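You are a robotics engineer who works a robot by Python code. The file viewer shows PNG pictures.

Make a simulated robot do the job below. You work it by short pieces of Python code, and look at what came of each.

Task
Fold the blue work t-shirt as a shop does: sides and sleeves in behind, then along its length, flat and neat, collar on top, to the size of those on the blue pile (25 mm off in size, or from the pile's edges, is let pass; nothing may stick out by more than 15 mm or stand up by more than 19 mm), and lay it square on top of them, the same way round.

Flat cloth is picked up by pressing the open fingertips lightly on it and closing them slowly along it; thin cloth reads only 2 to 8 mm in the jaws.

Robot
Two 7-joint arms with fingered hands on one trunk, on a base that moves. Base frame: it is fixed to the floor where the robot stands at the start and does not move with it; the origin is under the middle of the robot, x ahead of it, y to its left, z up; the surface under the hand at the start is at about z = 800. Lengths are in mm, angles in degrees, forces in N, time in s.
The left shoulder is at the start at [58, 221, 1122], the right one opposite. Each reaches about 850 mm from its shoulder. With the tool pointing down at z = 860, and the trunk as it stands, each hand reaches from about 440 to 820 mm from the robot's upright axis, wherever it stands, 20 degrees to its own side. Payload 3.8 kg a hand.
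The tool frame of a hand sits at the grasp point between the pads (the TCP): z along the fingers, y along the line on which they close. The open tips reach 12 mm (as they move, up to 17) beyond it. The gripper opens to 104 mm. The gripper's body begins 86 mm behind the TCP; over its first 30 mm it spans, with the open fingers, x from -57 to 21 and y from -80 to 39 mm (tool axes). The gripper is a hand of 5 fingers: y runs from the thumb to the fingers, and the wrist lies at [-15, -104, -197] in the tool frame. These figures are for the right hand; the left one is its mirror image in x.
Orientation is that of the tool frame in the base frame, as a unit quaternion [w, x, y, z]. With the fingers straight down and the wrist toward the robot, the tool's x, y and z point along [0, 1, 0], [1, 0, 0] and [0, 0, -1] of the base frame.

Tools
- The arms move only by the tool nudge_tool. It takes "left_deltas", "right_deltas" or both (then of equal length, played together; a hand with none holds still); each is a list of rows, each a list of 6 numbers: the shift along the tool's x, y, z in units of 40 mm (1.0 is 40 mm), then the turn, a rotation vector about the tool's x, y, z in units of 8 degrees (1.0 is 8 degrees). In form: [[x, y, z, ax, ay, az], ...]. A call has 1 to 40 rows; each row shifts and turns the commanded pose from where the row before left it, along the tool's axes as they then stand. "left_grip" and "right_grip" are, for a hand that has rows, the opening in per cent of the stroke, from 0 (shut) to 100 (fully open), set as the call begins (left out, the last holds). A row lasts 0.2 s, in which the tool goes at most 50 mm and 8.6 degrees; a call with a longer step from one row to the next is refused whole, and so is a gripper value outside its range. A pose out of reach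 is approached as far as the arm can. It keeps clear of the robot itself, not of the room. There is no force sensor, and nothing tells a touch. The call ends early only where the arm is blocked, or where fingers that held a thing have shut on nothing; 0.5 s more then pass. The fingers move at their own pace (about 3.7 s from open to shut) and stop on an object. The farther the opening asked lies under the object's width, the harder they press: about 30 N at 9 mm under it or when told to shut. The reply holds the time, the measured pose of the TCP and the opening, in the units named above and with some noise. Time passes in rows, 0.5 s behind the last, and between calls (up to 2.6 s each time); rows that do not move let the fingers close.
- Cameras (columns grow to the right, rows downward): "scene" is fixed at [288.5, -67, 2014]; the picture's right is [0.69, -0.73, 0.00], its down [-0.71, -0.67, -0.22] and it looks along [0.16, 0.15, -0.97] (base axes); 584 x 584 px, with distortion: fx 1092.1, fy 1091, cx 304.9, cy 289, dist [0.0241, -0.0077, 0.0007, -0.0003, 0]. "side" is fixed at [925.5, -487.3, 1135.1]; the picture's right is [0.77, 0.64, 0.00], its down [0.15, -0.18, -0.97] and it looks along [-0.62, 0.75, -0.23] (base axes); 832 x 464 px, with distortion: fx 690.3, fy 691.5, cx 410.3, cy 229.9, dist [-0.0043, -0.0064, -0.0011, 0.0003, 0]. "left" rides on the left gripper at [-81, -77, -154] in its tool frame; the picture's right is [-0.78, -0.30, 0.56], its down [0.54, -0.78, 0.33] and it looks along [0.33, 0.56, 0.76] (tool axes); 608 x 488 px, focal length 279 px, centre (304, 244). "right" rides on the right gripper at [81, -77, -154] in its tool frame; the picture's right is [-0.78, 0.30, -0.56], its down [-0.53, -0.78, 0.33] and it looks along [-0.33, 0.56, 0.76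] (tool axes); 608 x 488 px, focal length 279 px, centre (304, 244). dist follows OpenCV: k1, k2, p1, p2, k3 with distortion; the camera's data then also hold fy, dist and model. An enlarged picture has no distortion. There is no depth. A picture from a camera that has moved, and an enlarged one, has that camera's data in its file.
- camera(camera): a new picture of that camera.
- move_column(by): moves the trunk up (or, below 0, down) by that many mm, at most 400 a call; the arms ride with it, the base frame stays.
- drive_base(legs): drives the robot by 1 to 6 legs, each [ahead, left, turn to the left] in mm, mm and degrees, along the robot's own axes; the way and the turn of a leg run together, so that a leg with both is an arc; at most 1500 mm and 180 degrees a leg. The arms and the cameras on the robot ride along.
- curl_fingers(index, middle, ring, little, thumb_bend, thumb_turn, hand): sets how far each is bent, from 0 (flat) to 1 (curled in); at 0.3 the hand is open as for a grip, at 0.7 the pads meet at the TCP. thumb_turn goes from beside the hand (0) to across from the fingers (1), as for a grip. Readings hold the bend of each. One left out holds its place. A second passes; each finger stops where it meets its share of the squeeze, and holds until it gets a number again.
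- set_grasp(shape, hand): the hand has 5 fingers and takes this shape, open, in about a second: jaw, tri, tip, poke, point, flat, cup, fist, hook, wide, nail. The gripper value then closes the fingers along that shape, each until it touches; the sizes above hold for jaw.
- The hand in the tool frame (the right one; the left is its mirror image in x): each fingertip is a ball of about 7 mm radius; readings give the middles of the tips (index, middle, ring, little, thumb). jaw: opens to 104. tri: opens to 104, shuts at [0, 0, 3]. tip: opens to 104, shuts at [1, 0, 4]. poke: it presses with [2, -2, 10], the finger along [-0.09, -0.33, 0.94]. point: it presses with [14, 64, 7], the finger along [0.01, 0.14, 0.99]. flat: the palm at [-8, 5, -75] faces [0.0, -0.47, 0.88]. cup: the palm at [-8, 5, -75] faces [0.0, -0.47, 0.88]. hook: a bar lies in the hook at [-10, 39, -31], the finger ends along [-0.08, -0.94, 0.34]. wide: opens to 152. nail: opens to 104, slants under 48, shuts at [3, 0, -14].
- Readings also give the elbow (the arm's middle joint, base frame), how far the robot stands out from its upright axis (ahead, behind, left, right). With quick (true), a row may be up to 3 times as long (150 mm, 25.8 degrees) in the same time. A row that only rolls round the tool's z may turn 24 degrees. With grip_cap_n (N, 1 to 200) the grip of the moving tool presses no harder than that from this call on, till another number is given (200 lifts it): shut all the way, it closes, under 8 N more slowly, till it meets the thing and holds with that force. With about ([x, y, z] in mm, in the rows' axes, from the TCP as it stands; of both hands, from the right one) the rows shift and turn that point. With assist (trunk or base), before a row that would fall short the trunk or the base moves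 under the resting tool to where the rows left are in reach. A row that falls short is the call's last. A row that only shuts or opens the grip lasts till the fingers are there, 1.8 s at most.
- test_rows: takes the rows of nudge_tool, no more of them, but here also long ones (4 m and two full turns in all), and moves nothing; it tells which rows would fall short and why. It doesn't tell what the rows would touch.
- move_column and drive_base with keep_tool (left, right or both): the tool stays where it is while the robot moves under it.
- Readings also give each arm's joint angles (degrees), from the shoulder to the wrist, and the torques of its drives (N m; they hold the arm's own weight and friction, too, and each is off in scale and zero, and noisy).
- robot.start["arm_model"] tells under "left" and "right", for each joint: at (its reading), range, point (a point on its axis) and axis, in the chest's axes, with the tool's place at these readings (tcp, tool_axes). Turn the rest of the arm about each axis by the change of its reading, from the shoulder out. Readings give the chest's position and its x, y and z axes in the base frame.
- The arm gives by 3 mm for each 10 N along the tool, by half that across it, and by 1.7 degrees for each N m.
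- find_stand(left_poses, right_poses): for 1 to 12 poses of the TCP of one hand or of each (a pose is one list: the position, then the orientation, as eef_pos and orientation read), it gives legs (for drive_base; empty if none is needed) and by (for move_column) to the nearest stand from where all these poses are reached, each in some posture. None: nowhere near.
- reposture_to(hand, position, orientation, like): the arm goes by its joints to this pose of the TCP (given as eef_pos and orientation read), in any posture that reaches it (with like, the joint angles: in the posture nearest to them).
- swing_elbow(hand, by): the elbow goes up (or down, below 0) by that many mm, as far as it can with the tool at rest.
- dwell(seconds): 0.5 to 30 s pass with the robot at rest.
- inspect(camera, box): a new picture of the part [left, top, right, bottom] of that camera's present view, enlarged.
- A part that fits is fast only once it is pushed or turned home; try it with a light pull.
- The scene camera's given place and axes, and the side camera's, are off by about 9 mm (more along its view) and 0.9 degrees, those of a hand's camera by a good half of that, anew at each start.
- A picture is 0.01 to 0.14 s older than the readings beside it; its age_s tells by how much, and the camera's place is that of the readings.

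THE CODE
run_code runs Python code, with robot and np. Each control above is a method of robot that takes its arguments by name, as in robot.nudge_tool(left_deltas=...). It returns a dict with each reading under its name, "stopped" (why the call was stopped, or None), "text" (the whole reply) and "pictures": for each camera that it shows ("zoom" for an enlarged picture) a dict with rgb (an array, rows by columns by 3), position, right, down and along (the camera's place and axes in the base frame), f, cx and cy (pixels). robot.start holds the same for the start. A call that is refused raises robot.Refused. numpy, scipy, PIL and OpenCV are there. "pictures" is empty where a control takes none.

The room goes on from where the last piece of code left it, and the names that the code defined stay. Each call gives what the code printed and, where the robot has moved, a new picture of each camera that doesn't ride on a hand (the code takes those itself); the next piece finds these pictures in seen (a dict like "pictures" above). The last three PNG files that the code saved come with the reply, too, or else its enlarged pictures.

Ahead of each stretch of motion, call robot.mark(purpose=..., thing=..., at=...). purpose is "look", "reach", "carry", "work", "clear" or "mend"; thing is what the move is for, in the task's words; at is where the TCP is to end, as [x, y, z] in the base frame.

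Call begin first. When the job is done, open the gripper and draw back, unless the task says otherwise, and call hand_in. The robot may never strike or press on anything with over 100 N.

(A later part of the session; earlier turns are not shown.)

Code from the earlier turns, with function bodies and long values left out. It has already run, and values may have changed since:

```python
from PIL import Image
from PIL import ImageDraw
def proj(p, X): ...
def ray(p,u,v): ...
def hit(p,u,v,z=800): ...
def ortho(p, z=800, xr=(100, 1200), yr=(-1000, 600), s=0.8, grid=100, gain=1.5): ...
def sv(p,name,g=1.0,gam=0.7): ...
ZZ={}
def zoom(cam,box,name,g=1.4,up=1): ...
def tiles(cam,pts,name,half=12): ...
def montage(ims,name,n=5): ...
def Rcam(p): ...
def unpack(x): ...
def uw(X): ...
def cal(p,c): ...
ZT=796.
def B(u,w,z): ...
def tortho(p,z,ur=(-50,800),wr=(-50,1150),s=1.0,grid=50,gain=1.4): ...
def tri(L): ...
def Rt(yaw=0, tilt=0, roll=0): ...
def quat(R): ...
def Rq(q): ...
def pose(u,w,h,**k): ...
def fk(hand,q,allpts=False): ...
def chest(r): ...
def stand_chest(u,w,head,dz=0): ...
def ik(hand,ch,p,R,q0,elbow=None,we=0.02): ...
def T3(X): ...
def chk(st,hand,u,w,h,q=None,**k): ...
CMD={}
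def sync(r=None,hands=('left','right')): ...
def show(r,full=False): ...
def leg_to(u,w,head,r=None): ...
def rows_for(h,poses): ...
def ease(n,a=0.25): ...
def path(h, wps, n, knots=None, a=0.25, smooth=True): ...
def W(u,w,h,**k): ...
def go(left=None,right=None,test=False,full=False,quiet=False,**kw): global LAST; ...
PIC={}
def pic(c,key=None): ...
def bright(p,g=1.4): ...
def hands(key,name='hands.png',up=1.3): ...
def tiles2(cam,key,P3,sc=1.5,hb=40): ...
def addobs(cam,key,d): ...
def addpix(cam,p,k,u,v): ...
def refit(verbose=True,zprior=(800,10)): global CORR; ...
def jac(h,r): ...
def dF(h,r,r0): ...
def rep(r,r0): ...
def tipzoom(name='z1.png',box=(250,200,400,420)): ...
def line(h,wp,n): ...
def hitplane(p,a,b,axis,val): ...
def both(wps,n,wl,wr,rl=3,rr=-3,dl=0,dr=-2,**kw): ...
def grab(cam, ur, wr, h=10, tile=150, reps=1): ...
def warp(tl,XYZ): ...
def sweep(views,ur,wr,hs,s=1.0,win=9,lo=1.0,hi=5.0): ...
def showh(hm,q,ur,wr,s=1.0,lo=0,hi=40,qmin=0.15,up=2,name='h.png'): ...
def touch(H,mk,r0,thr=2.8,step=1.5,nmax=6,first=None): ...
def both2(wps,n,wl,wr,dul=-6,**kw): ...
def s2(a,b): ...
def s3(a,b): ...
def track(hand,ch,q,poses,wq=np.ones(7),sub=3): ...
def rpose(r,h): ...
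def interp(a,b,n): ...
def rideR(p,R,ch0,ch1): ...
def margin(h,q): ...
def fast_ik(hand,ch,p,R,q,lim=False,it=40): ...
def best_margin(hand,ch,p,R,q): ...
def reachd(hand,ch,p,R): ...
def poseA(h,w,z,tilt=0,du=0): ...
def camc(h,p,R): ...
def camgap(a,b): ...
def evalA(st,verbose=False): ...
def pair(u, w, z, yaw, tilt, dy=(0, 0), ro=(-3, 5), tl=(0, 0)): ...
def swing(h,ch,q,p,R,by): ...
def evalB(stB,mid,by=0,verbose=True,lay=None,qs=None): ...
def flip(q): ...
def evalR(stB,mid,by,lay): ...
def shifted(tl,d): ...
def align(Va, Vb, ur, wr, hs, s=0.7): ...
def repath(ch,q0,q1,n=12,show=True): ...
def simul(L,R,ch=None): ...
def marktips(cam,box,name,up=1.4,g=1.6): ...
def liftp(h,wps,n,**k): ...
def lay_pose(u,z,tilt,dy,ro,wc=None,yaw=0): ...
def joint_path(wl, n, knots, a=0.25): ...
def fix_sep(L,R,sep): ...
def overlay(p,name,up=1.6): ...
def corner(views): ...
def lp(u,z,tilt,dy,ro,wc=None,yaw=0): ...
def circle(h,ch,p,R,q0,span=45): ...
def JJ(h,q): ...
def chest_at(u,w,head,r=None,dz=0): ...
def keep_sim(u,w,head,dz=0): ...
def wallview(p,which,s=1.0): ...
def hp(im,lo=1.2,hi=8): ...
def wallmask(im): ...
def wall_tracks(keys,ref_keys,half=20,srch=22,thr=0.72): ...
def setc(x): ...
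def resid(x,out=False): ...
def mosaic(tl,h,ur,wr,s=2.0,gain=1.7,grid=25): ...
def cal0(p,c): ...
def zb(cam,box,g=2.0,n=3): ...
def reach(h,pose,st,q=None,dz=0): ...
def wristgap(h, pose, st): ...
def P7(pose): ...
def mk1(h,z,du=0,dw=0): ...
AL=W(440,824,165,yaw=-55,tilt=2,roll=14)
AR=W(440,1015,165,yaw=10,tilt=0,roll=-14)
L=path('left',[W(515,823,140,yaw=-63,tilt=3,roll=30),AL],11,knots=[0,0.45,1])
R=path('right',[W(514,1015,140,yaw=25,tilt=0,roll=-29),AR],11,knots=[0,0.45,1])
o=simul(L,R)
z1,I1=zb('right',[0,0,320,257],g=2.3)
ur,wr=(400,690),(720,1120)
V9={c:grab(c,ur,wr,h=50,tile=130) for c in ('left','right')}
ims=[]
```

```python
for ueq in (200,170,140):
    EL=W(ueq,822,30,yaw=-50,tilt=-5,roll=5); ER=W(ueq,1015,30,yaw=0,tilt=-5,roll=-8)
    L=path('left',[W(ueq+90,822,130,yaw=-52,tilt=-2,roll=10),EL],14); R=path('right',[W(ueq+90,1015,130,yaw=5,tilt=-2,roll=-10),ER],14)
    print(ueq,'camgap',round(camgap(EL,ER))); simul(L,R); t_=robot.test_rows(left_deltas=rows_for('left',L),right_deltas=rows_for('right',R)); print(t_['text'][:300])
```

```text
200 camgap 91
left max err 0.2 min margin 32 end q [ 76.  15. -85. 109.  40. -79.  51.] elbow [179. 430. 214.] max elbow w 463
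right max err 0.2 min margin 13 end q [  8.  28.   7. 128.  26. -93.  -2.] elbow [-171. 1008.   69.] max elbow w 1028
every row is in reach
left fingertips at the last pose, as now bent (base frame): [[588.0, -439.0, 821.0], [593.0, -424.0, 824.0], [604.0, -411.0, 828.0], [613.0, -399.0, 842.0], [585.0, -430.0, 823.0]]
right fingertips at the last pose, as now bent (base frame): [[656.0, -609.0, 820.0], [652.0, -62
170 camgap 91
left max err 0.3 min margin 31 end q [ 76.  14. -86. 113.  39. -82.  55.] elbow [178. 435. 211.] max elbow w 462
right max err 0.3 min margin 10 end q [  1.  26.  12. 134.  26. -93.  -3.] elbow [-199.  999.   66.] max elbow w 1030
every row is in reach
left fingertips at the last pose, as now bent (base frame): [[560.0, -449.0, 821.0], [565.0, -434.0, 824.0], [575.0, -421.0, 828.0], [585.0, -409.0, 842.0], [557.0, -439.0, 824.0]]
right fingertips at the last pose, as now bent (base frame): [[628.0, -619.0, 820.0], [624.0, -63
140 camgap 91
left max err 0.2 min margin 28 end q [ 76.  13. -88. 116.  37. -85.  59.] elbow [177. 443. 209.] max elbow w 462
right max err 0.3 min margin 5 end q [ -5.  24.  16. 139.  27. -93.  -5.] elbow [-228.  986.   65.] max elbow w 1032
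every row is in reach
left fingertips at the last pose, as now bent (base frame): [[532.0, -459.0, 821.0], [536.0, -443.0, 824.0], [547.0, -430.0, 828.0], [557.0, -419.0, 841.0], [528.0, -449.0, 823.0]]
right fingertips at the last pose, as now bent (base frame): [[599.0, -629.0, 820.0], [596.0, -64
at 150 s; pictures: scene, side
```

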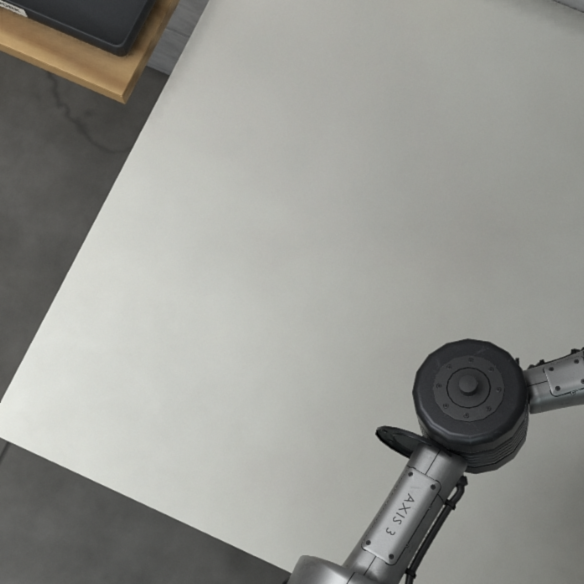

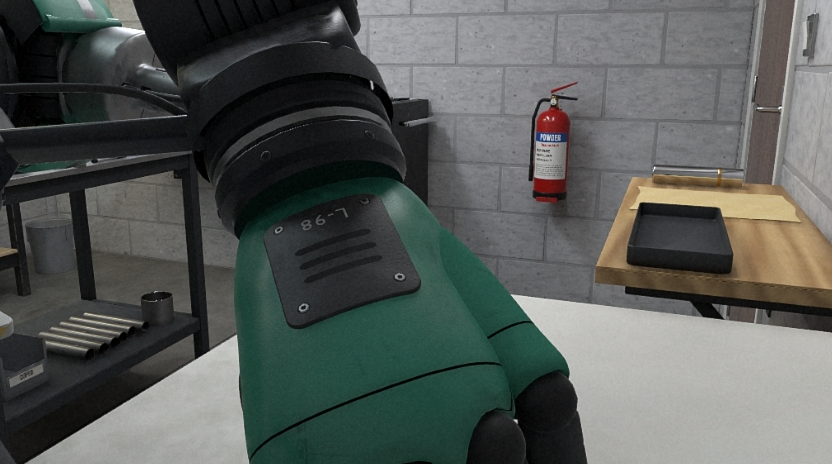

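```python
leg=leg_to(-345,626,-10.1); print(leg)
robot.mark(purpose='mend', thing='blue work t-shirt', at=[float(v) for v in W(281,1000,165)[0]])
r=robot.drive_base(legs=[leg]); LAST=r; sync(); show(r,True); print(r['stopped'],r['stands out'])
hands('c10')
```

```text
[-159.0778952444997, -12.67396696806413, 0.007896728666194619]
t 151.9 stopped None base [-344.1  628.5] -10.0 chest z 1129.3
left [280.3 809.1 167.3] w=0.0 elbow [ 42. 450. 296.] err [0. 0. 0.] rot [0. 0. 0.]
   q [91.9, 9.3, -72.7, 69.4, 56.1, -66.3, 10.1] tq [16.94, -0.59, 7.22, 2.04, -0.47, 0.78, 0.0] 
   tips [[-6.0, 1.4, 4.3], [10.3, -1.8, 2.5], [26.9, 0.1, 0.1], [42.5, 1.2, -11.8], [0.9, -5.8, 3.2]] bend [0.7, 0.72, 0.72, 0.72, 0.72, 1.0]
right [ 279.8 1000.7  166.6] w=0.0 elbow [-106.  985.  185.] err [0. 0. 0.] rot [0. 0. 0.]
   q [63.3, 19.7, -15.6, 78.6, 23.9, -88.1, -13.9] tq [15.89, 1.3, 3.64, 5.73, -0.2, 0.69, 0.02] 
   tips [[6.2, 5.1, 4.8], [-11.8, -4.8, 2.1], [-27.4, -0.3, -0.1], [-42.9, 1.6, -11.9], [-0.8, -3.7, 1.7]] bend [0.68, 0.73, 0.72, 0.72, 0.71, 1.0]
None [720.0, 380.0, 350.0, 380.0]
at 152 s; pictures: scene, side, hands.png
```

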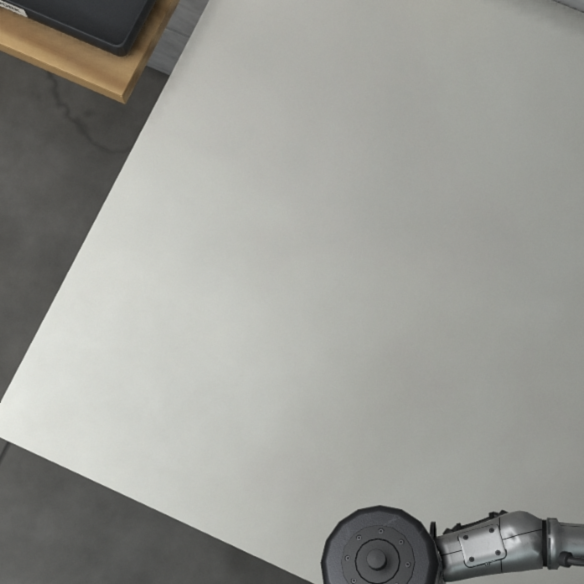

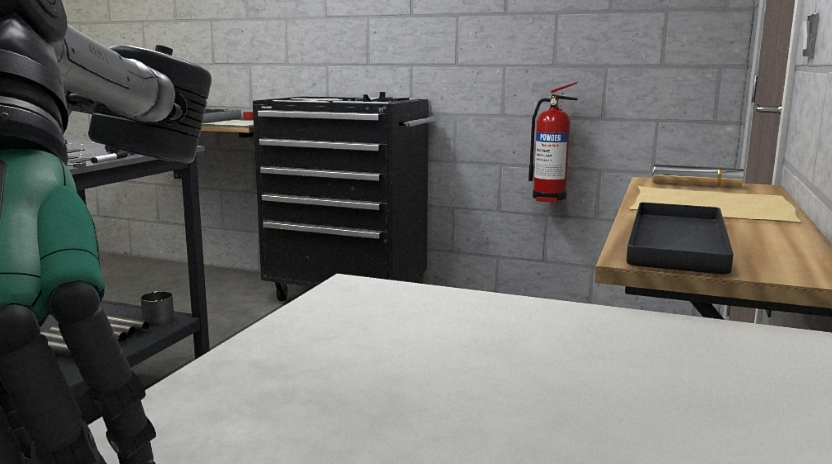

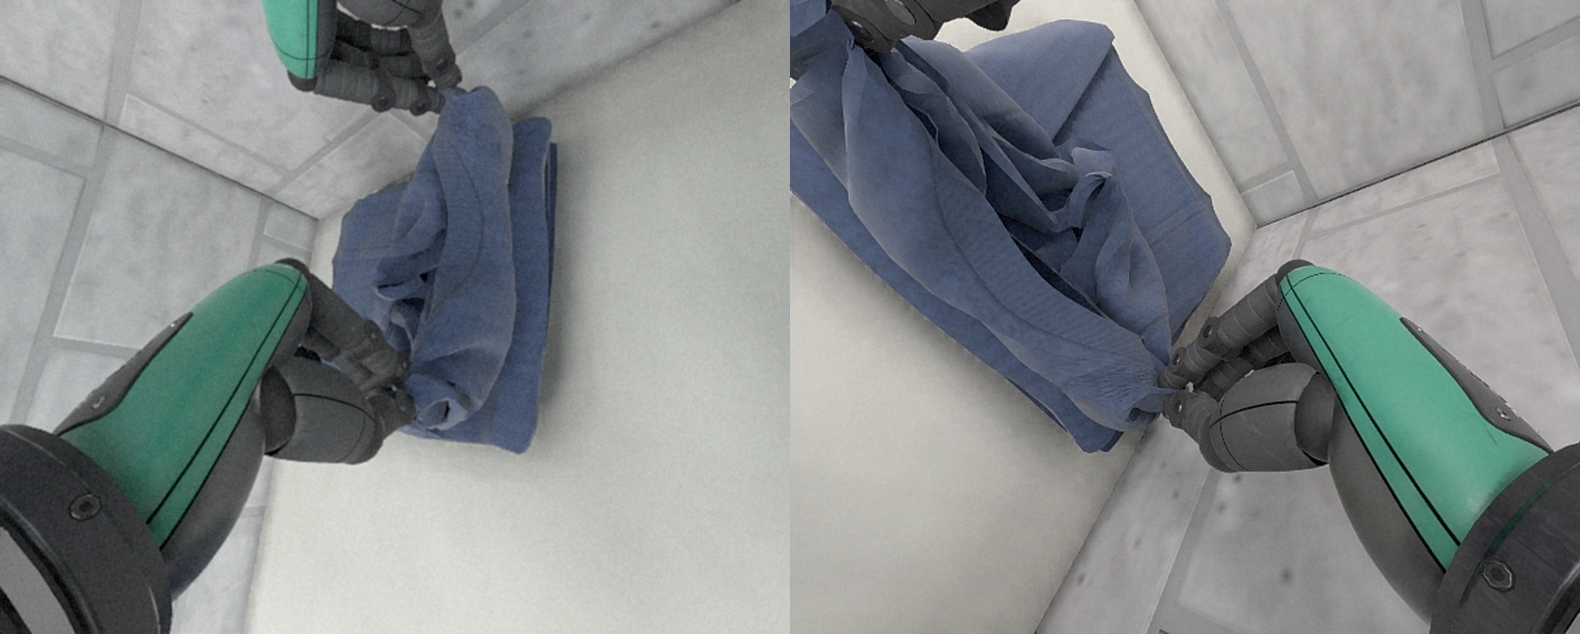

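```python
ST=(-344.1,628.5,-10.0)
EL=W(24,818,26,yaw=-50,tilt=-3,roll=8); ER=W(24,1010,26,yaw=3,tilt=-3,roll=-10)
robot.mark(purpose='mend', thing='blue work t-shirt', at=[float(v) for v in ER[0]])
L=path('left',[W(160,814,150,yaw=-53,tilt=0,roll=12),W(55,817,80,yaw=-51,tilt=-2,roll=9),EL],17,knots=[0,0.38,0.78,1])
R=path('right',[W(160,1006,150,yaw=7,tilt=-1,roll=-12),W(55,1009,80,yaw=4,tilt=-2,roll=-11),ER],17,knots=[0,0.38,0.78,1])
print('camgap',min(camgap(a,b) for a,b in zip(L,R))); o=simul(L,R)
r=go(L,R,full=True)
hands('c11')
```

```text
camgap 87.59935329024448
left max err 0.3 min margin 32 end q [ 76.  12. -88. 110.  35. -81.  55.] elbow [ 20. 432. 213.] max elbow w 448
right max err 0.2 min margin 12 end q [  2.  27.  11. 132.  27. -89.  -7.] elbow [-359.  989.   69.] max elbow w 1018
t 157.0 stopped None base [-342.7  625.6] -10.1 chest z 1129.7
left [ 25.6 818.6  26. ] w=0.0 elbow [ 20. 432. 210.] err [1.6 0.6 0. ] rot [ 0.1 -0.2  0.2]
   q [75.7, 12.2, -87.3, 109.7, 35.2, -81.7, 53.9] tq [11.89, -1.49, 6.91, 2.75, -0.4, 0.23, -0.05] 
   tips [[-6.0, 1.4, 4.3], [10.3, -1.8, 2.5], [26.9, 0.1, 0.1], [42.5, 1.2, -11.8], [0.9, -5.8, 3.2]] bend [0.7, 0.72, 0.72, 0.72, 0.72, 1.0]
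right [  25.  1009.1   26.5] w=0.0 elbow [-358.  990.   70.] err [ 1.  -0.9  0.5] rot [ 0.2 -0.2 -0. ]
   q [1.7, 27.7, 11.0, 131.8, 27.1, -89.0, -6.4] tq [5.08, 4.1, 3.11, 5.54, -0.19, 0.42, 0.04] 
   tips [[6.2, 5.1, 4.8], [-11.8, -4.8, 2.1], [-27.4, -0.3, -0.1], [-42.9, 1.6, -11.9], [-0.8, -3.7, 1.7]] bend [0.68, 0.73, 0.72, 0.72, 0.71, 1.0]
at 157 s; pictures: scene, side, hands.png
```

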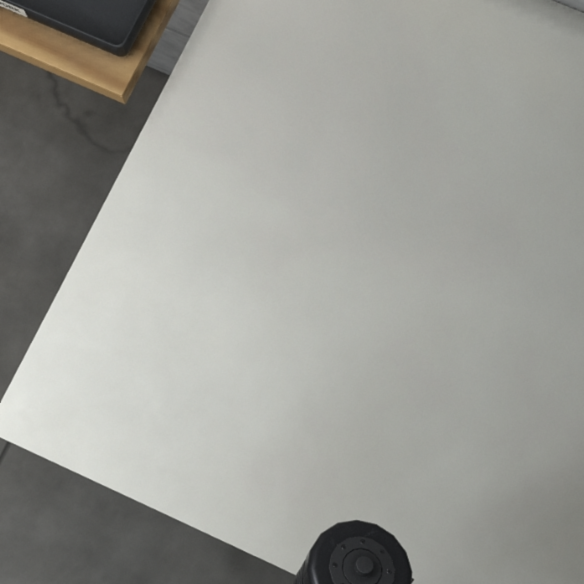

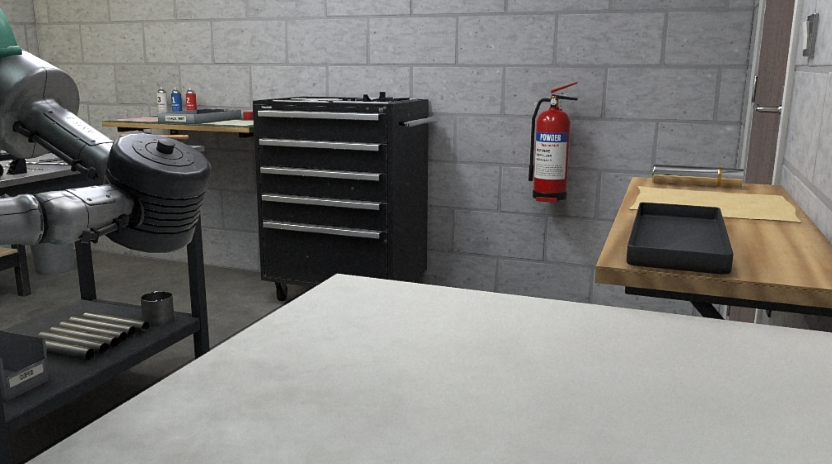

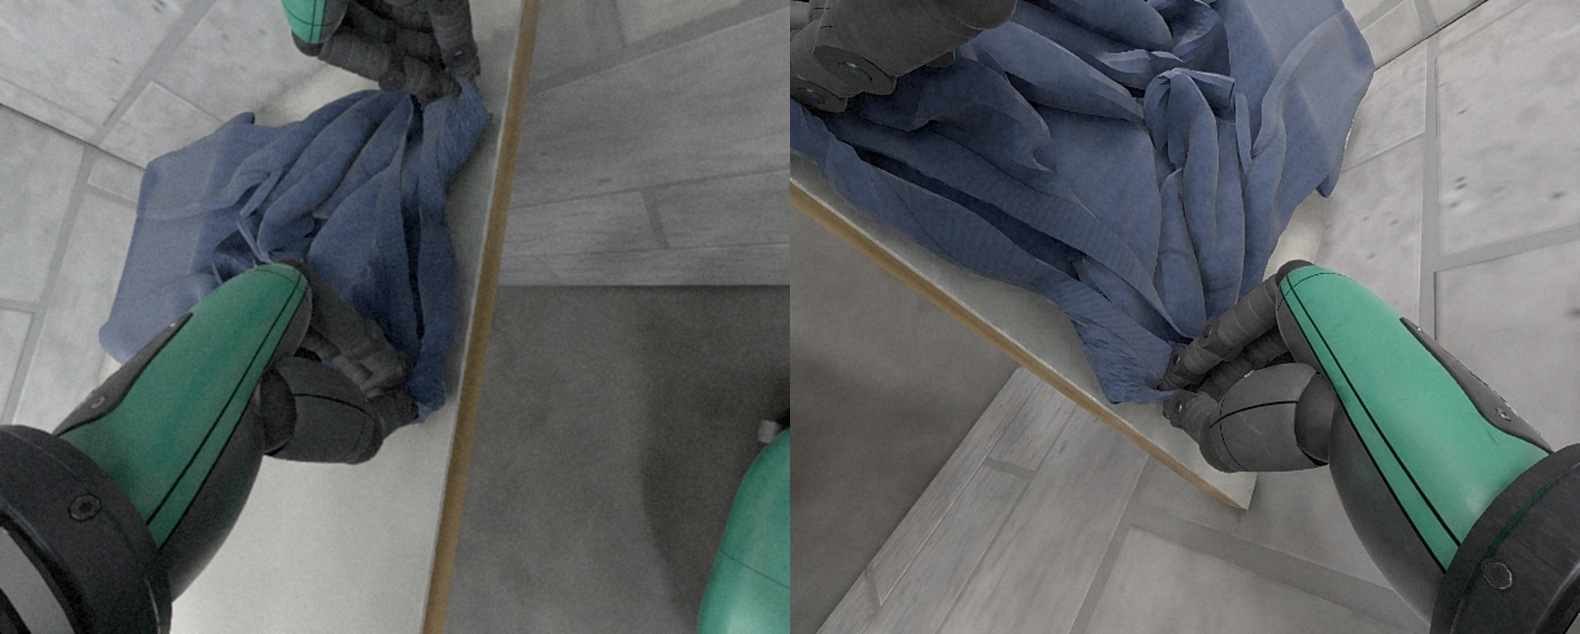

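```python
ur,wr=(-40,500),(720,1120)
V={c:grab(c,ur,wr,h=25,tile=150) for c in ('left','right')}
montage([mosaic(V[c],25,ur,wr,s=1.95,gain=2.3) for c in ('left','right')],'o.png',2)
hs=np.arange(0,90,2.)
Vb2=align(V['left'],V['right'],(30,330),(830,1060),hs)
hm,q,_=sweep([V['left'],Vb2],(-20,400),(760,1100),hs,win=5); showh(hm,q,(-20,400),(760,1100),lo=0,hi=80,up=3,qmin=0.2)
```

```text
offset -1.0 [0.3, 0.31, 0.35, 0.38, 0.39, 0.38, 0.37, 0.36, 0.34, 0.32, 0.31]
at 157 s; pictures: o.png, h.png
```

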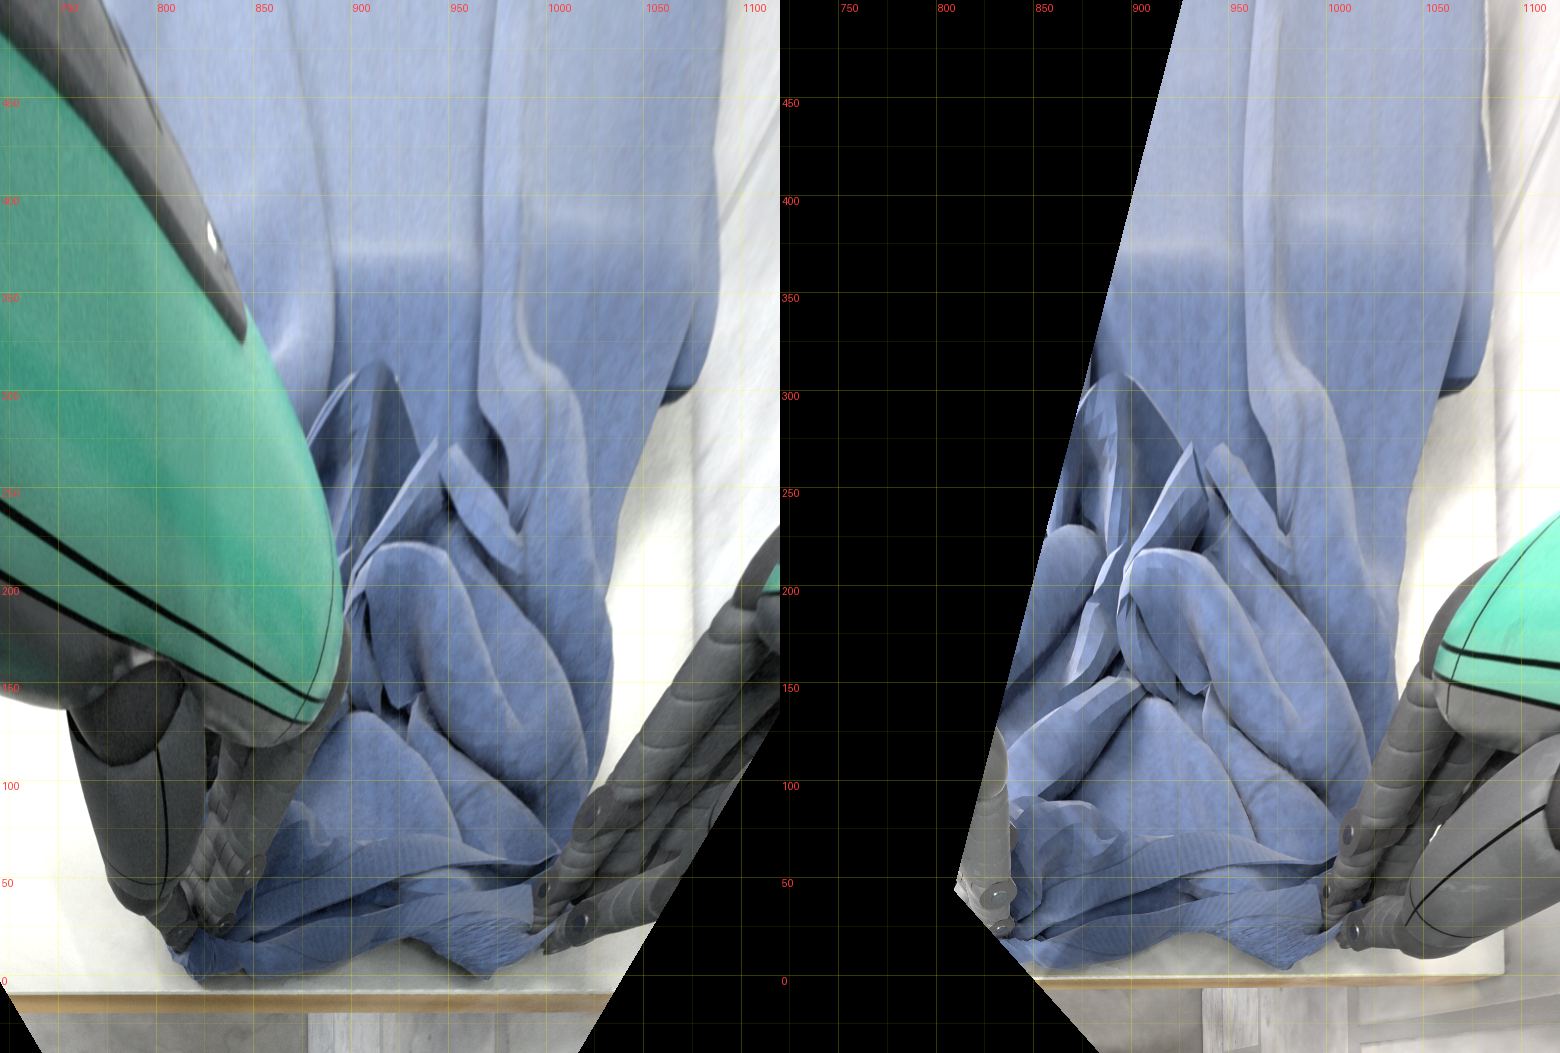

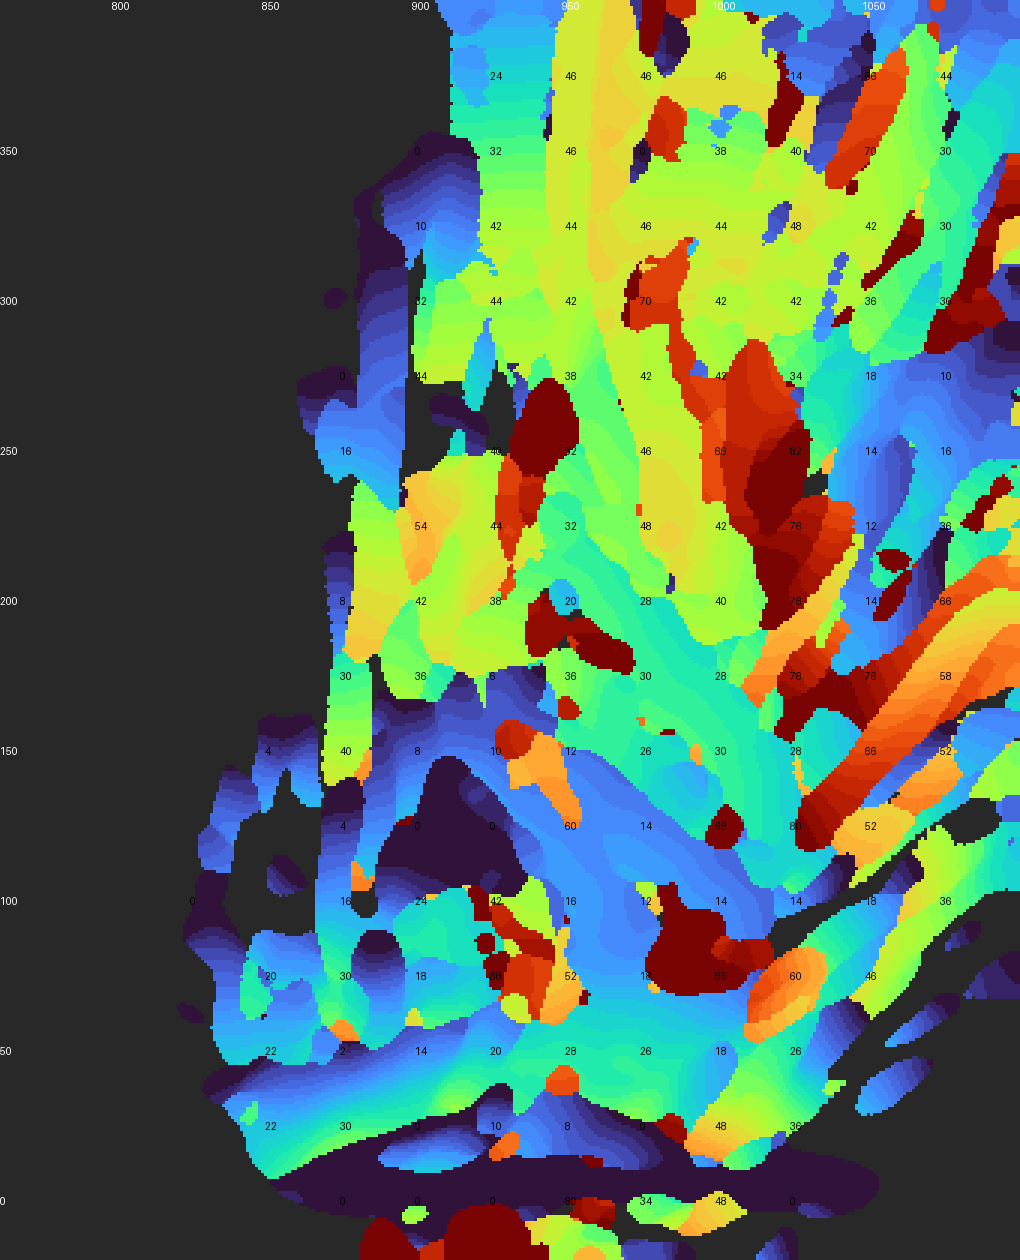

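```python
PL=W(135,722,190,yaw=-25,tilt=0,roll=5); PR=W(135,990,175,yaw=6,tilt=0,roll=-10)
robot.mark(purpose='clear', thing='blue work t-shirt', at=[float(v) for v in PR[0]])
# open while easing up and toward the table's edge, so that the fingers do not drag the cloth
OL=W(14,812,46,yaw=-50,tilt=-3,roll=8); OR=W(12,1010,46,yaw=3,tilt=-3,roll=-10)
L=line('left',W(22,817,30,yaw=-50,tilt=-3,roll=8),3); R=line('right',W(21,1010,30,yaw=3,tilt=-3,roll=-10),3)
sv=dict(CMD); CMD['left'],CMD['right']=L[-1],R[-1]
L+=path('left',[W(25,805,85,yaw=-46,tilt=-2,roll=8),PL],13,knots=[0,0.38,1]); R+=path('right',[W(25,1008,85,yaw=3,tilt=-2,roll=-10),PR],13,knots=[0,0.38,1]); CMD.update(sv)
print('camgap',min(camgap(a,b) for a,b in zip(L,R))); o=simul(L,R); print('wrist',o['right'][-1][3])
r=go(L,R,left_grip=45,right_grip=45,full=True)
hands('c12')
ur,wr=(-70,640),(720,1120)
V={c:grab(c,ur,wr,h=25,tile=140) for c in ('left','right')}; V12=V
montage([mosaic(V[c],25,ur,wr,s=1.9,gain=2.0) for c in ('left','right')],'o.png',2)
```

```text
camgap 87.28787650384955
left max err 0.3 min margin 16 end q [ 86.  24. -66. 113.  48. -99.  59.] elbow [ 37. 371. 273.] max elbow w 433
right max err 0.3 min margin 9 end q [  43.   30.   -4.  116.   32. -105.   -2.] elbow [-190. 1022.  130.] max elbow w 1024
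wrist [ 29.  981.5 371.9]
t 161.3 stopped None base [-342.7  625.6] -10.1 chest z 1129.6
left [136.9 722.2 189.1] w=47.3 elbow [ 37. 371. 274.] err [ 1.9  0.2 -0.9] rot [ 0.1 -0.1 -0.2]
   q [86.2, 24.4, -66.7, 112.4, 48.4, -98.5, 58.7] tq [13.67, -0.58, 7.5, 1.41, -0.76, 0.3, -0.04] 
   tips [[-5.9, 31.9, 4.3], [10.6, 30.7, 4.4], [28.1, 31.0, 0.5], [42.0, 33.4, -11.3], [-0.6, -31.4, 2.8]] bend [0.52, 0.52, 0.52, 0.52, 0.51, 1.0]
right [136.3 989.2 174.6] w=47.5 elbow [-189. 1022.  130.] err [ 1.3 -0.8 -0.4] rot [ 0.1 -0.3 -0. ]
   q [42.9, 29.8, -4.9, 115.7, 32.0, -104.7, -1.4] tq [11.37, 3.72, 4.34, 4.31, -0.23, 0.6, 0.03] 
   tips [[5.7, 30.7, 4.0], [-10.5, 30.3, 4.3], [-27.9, 31.2, -0.2], [-41.2, 33.0, -12.3], [0.6, -31.7, 3.2]] bend [0.52, 0.52, 0.52, 0.52, 0.52, 1.0]
at 161 s; pictures: scene, side, hands.png, o.png
```

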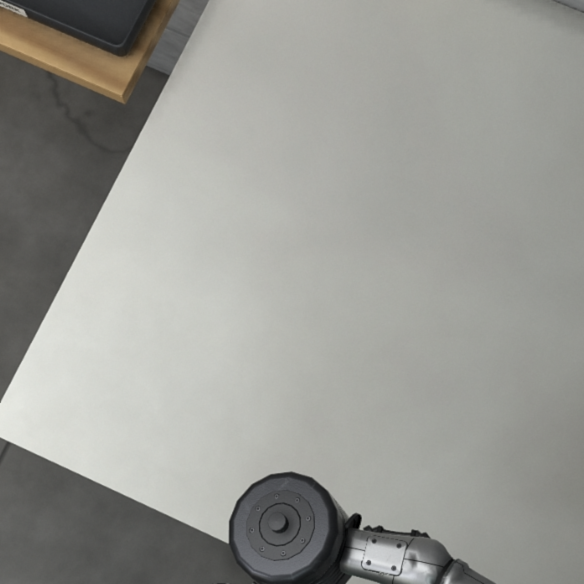

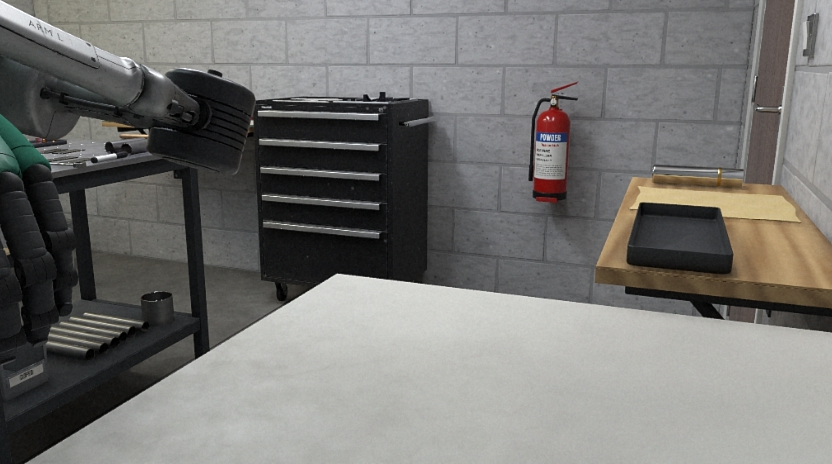

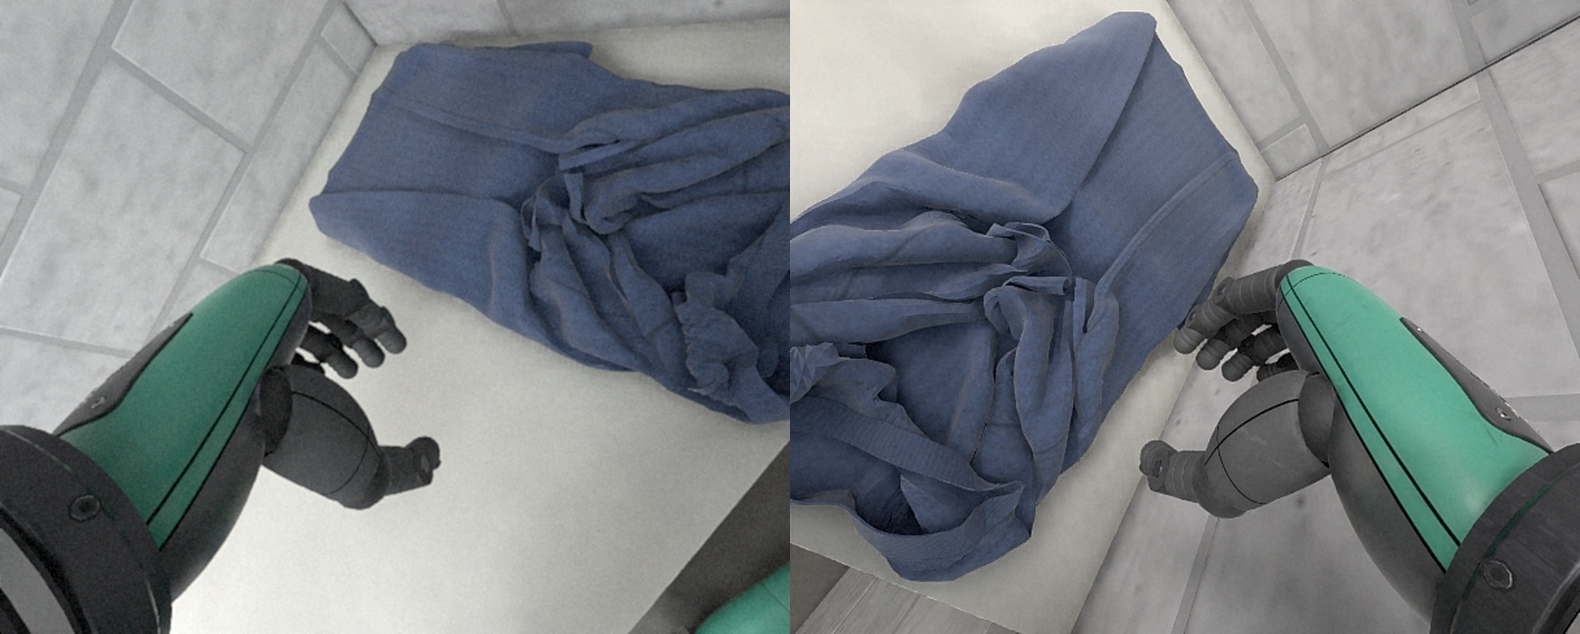

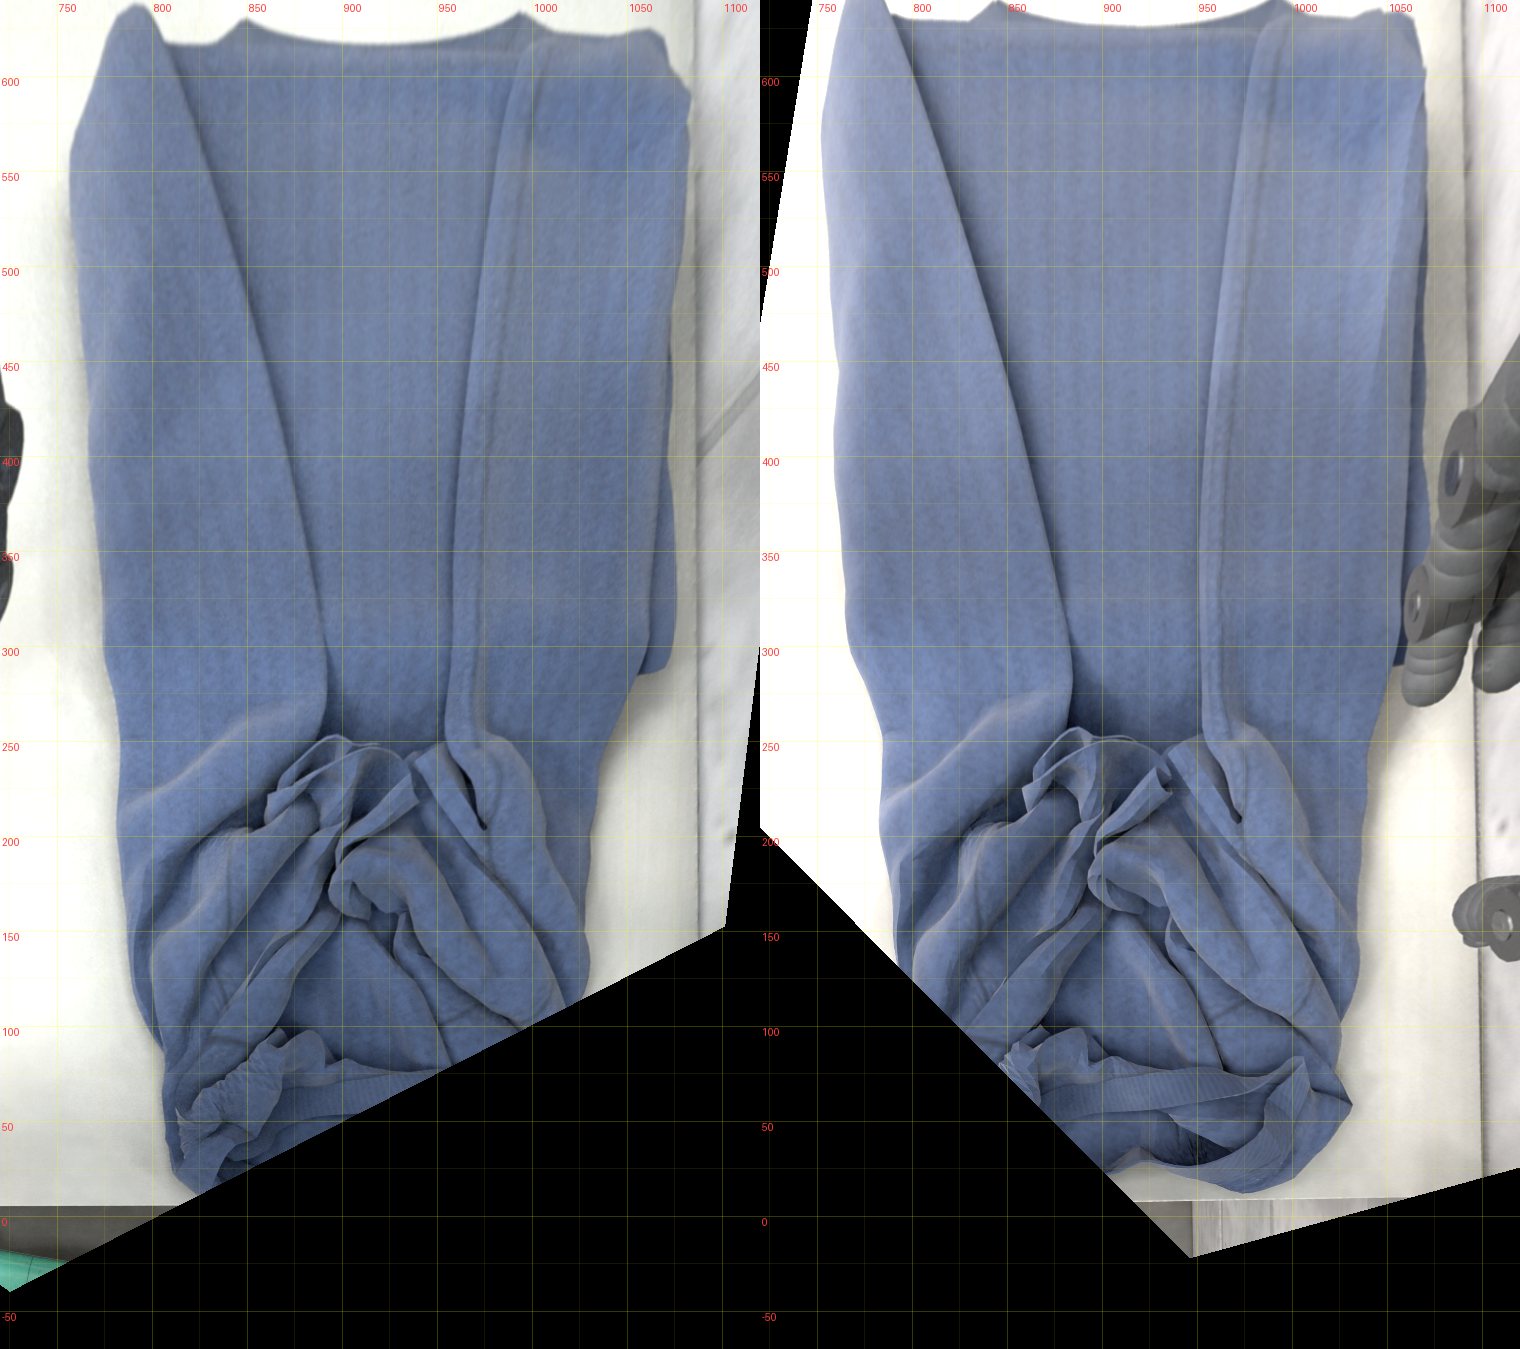

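```python
z1,I1=zb('right',[110,140,290,284],g=2.3); z2,I2=zb('left',[370,80,550,224],g=2.5)
z3,I3=zb('right',[0,240,260,449],g=2.6); z4,I4=zb('left',[440,190,608,325],g=2.8)
ZZ.update(r1=z1,l1=z2,r2=z3,l2=z4)
montage([I2,I1,I4,I3],'z.png',2)
hs=np.arange(0,80,1.5); ur,wr=(60,340),(770,1060)
Vb2=align(V12['left'],V12['right'],(130,330),(800,1040),hs)
hm,q,_=sweep([V12['left'],Vb2],ur,wr,hs,s=1.5,win=3.5,lo=0.7,hi=3.5); showh(hm,q,ur,wr,s=1.5,lo=0,hi=60,up=3,qmin=0.2)
st=robot.start['pictures']
tortho(cal0(st['scene'],'scene'),ZT+5,ur=(-80,800),wr=(-50,800),s=1.2).save('o.png')
```

```text
offset -4.0 [0.56, 0.6, 0.58, 0.54, 0.51, 0.48, 0.46, 0.45, 0.44, 0.43, 0.42]
at 161 s; pictures: z.png, h.png, o.png
```

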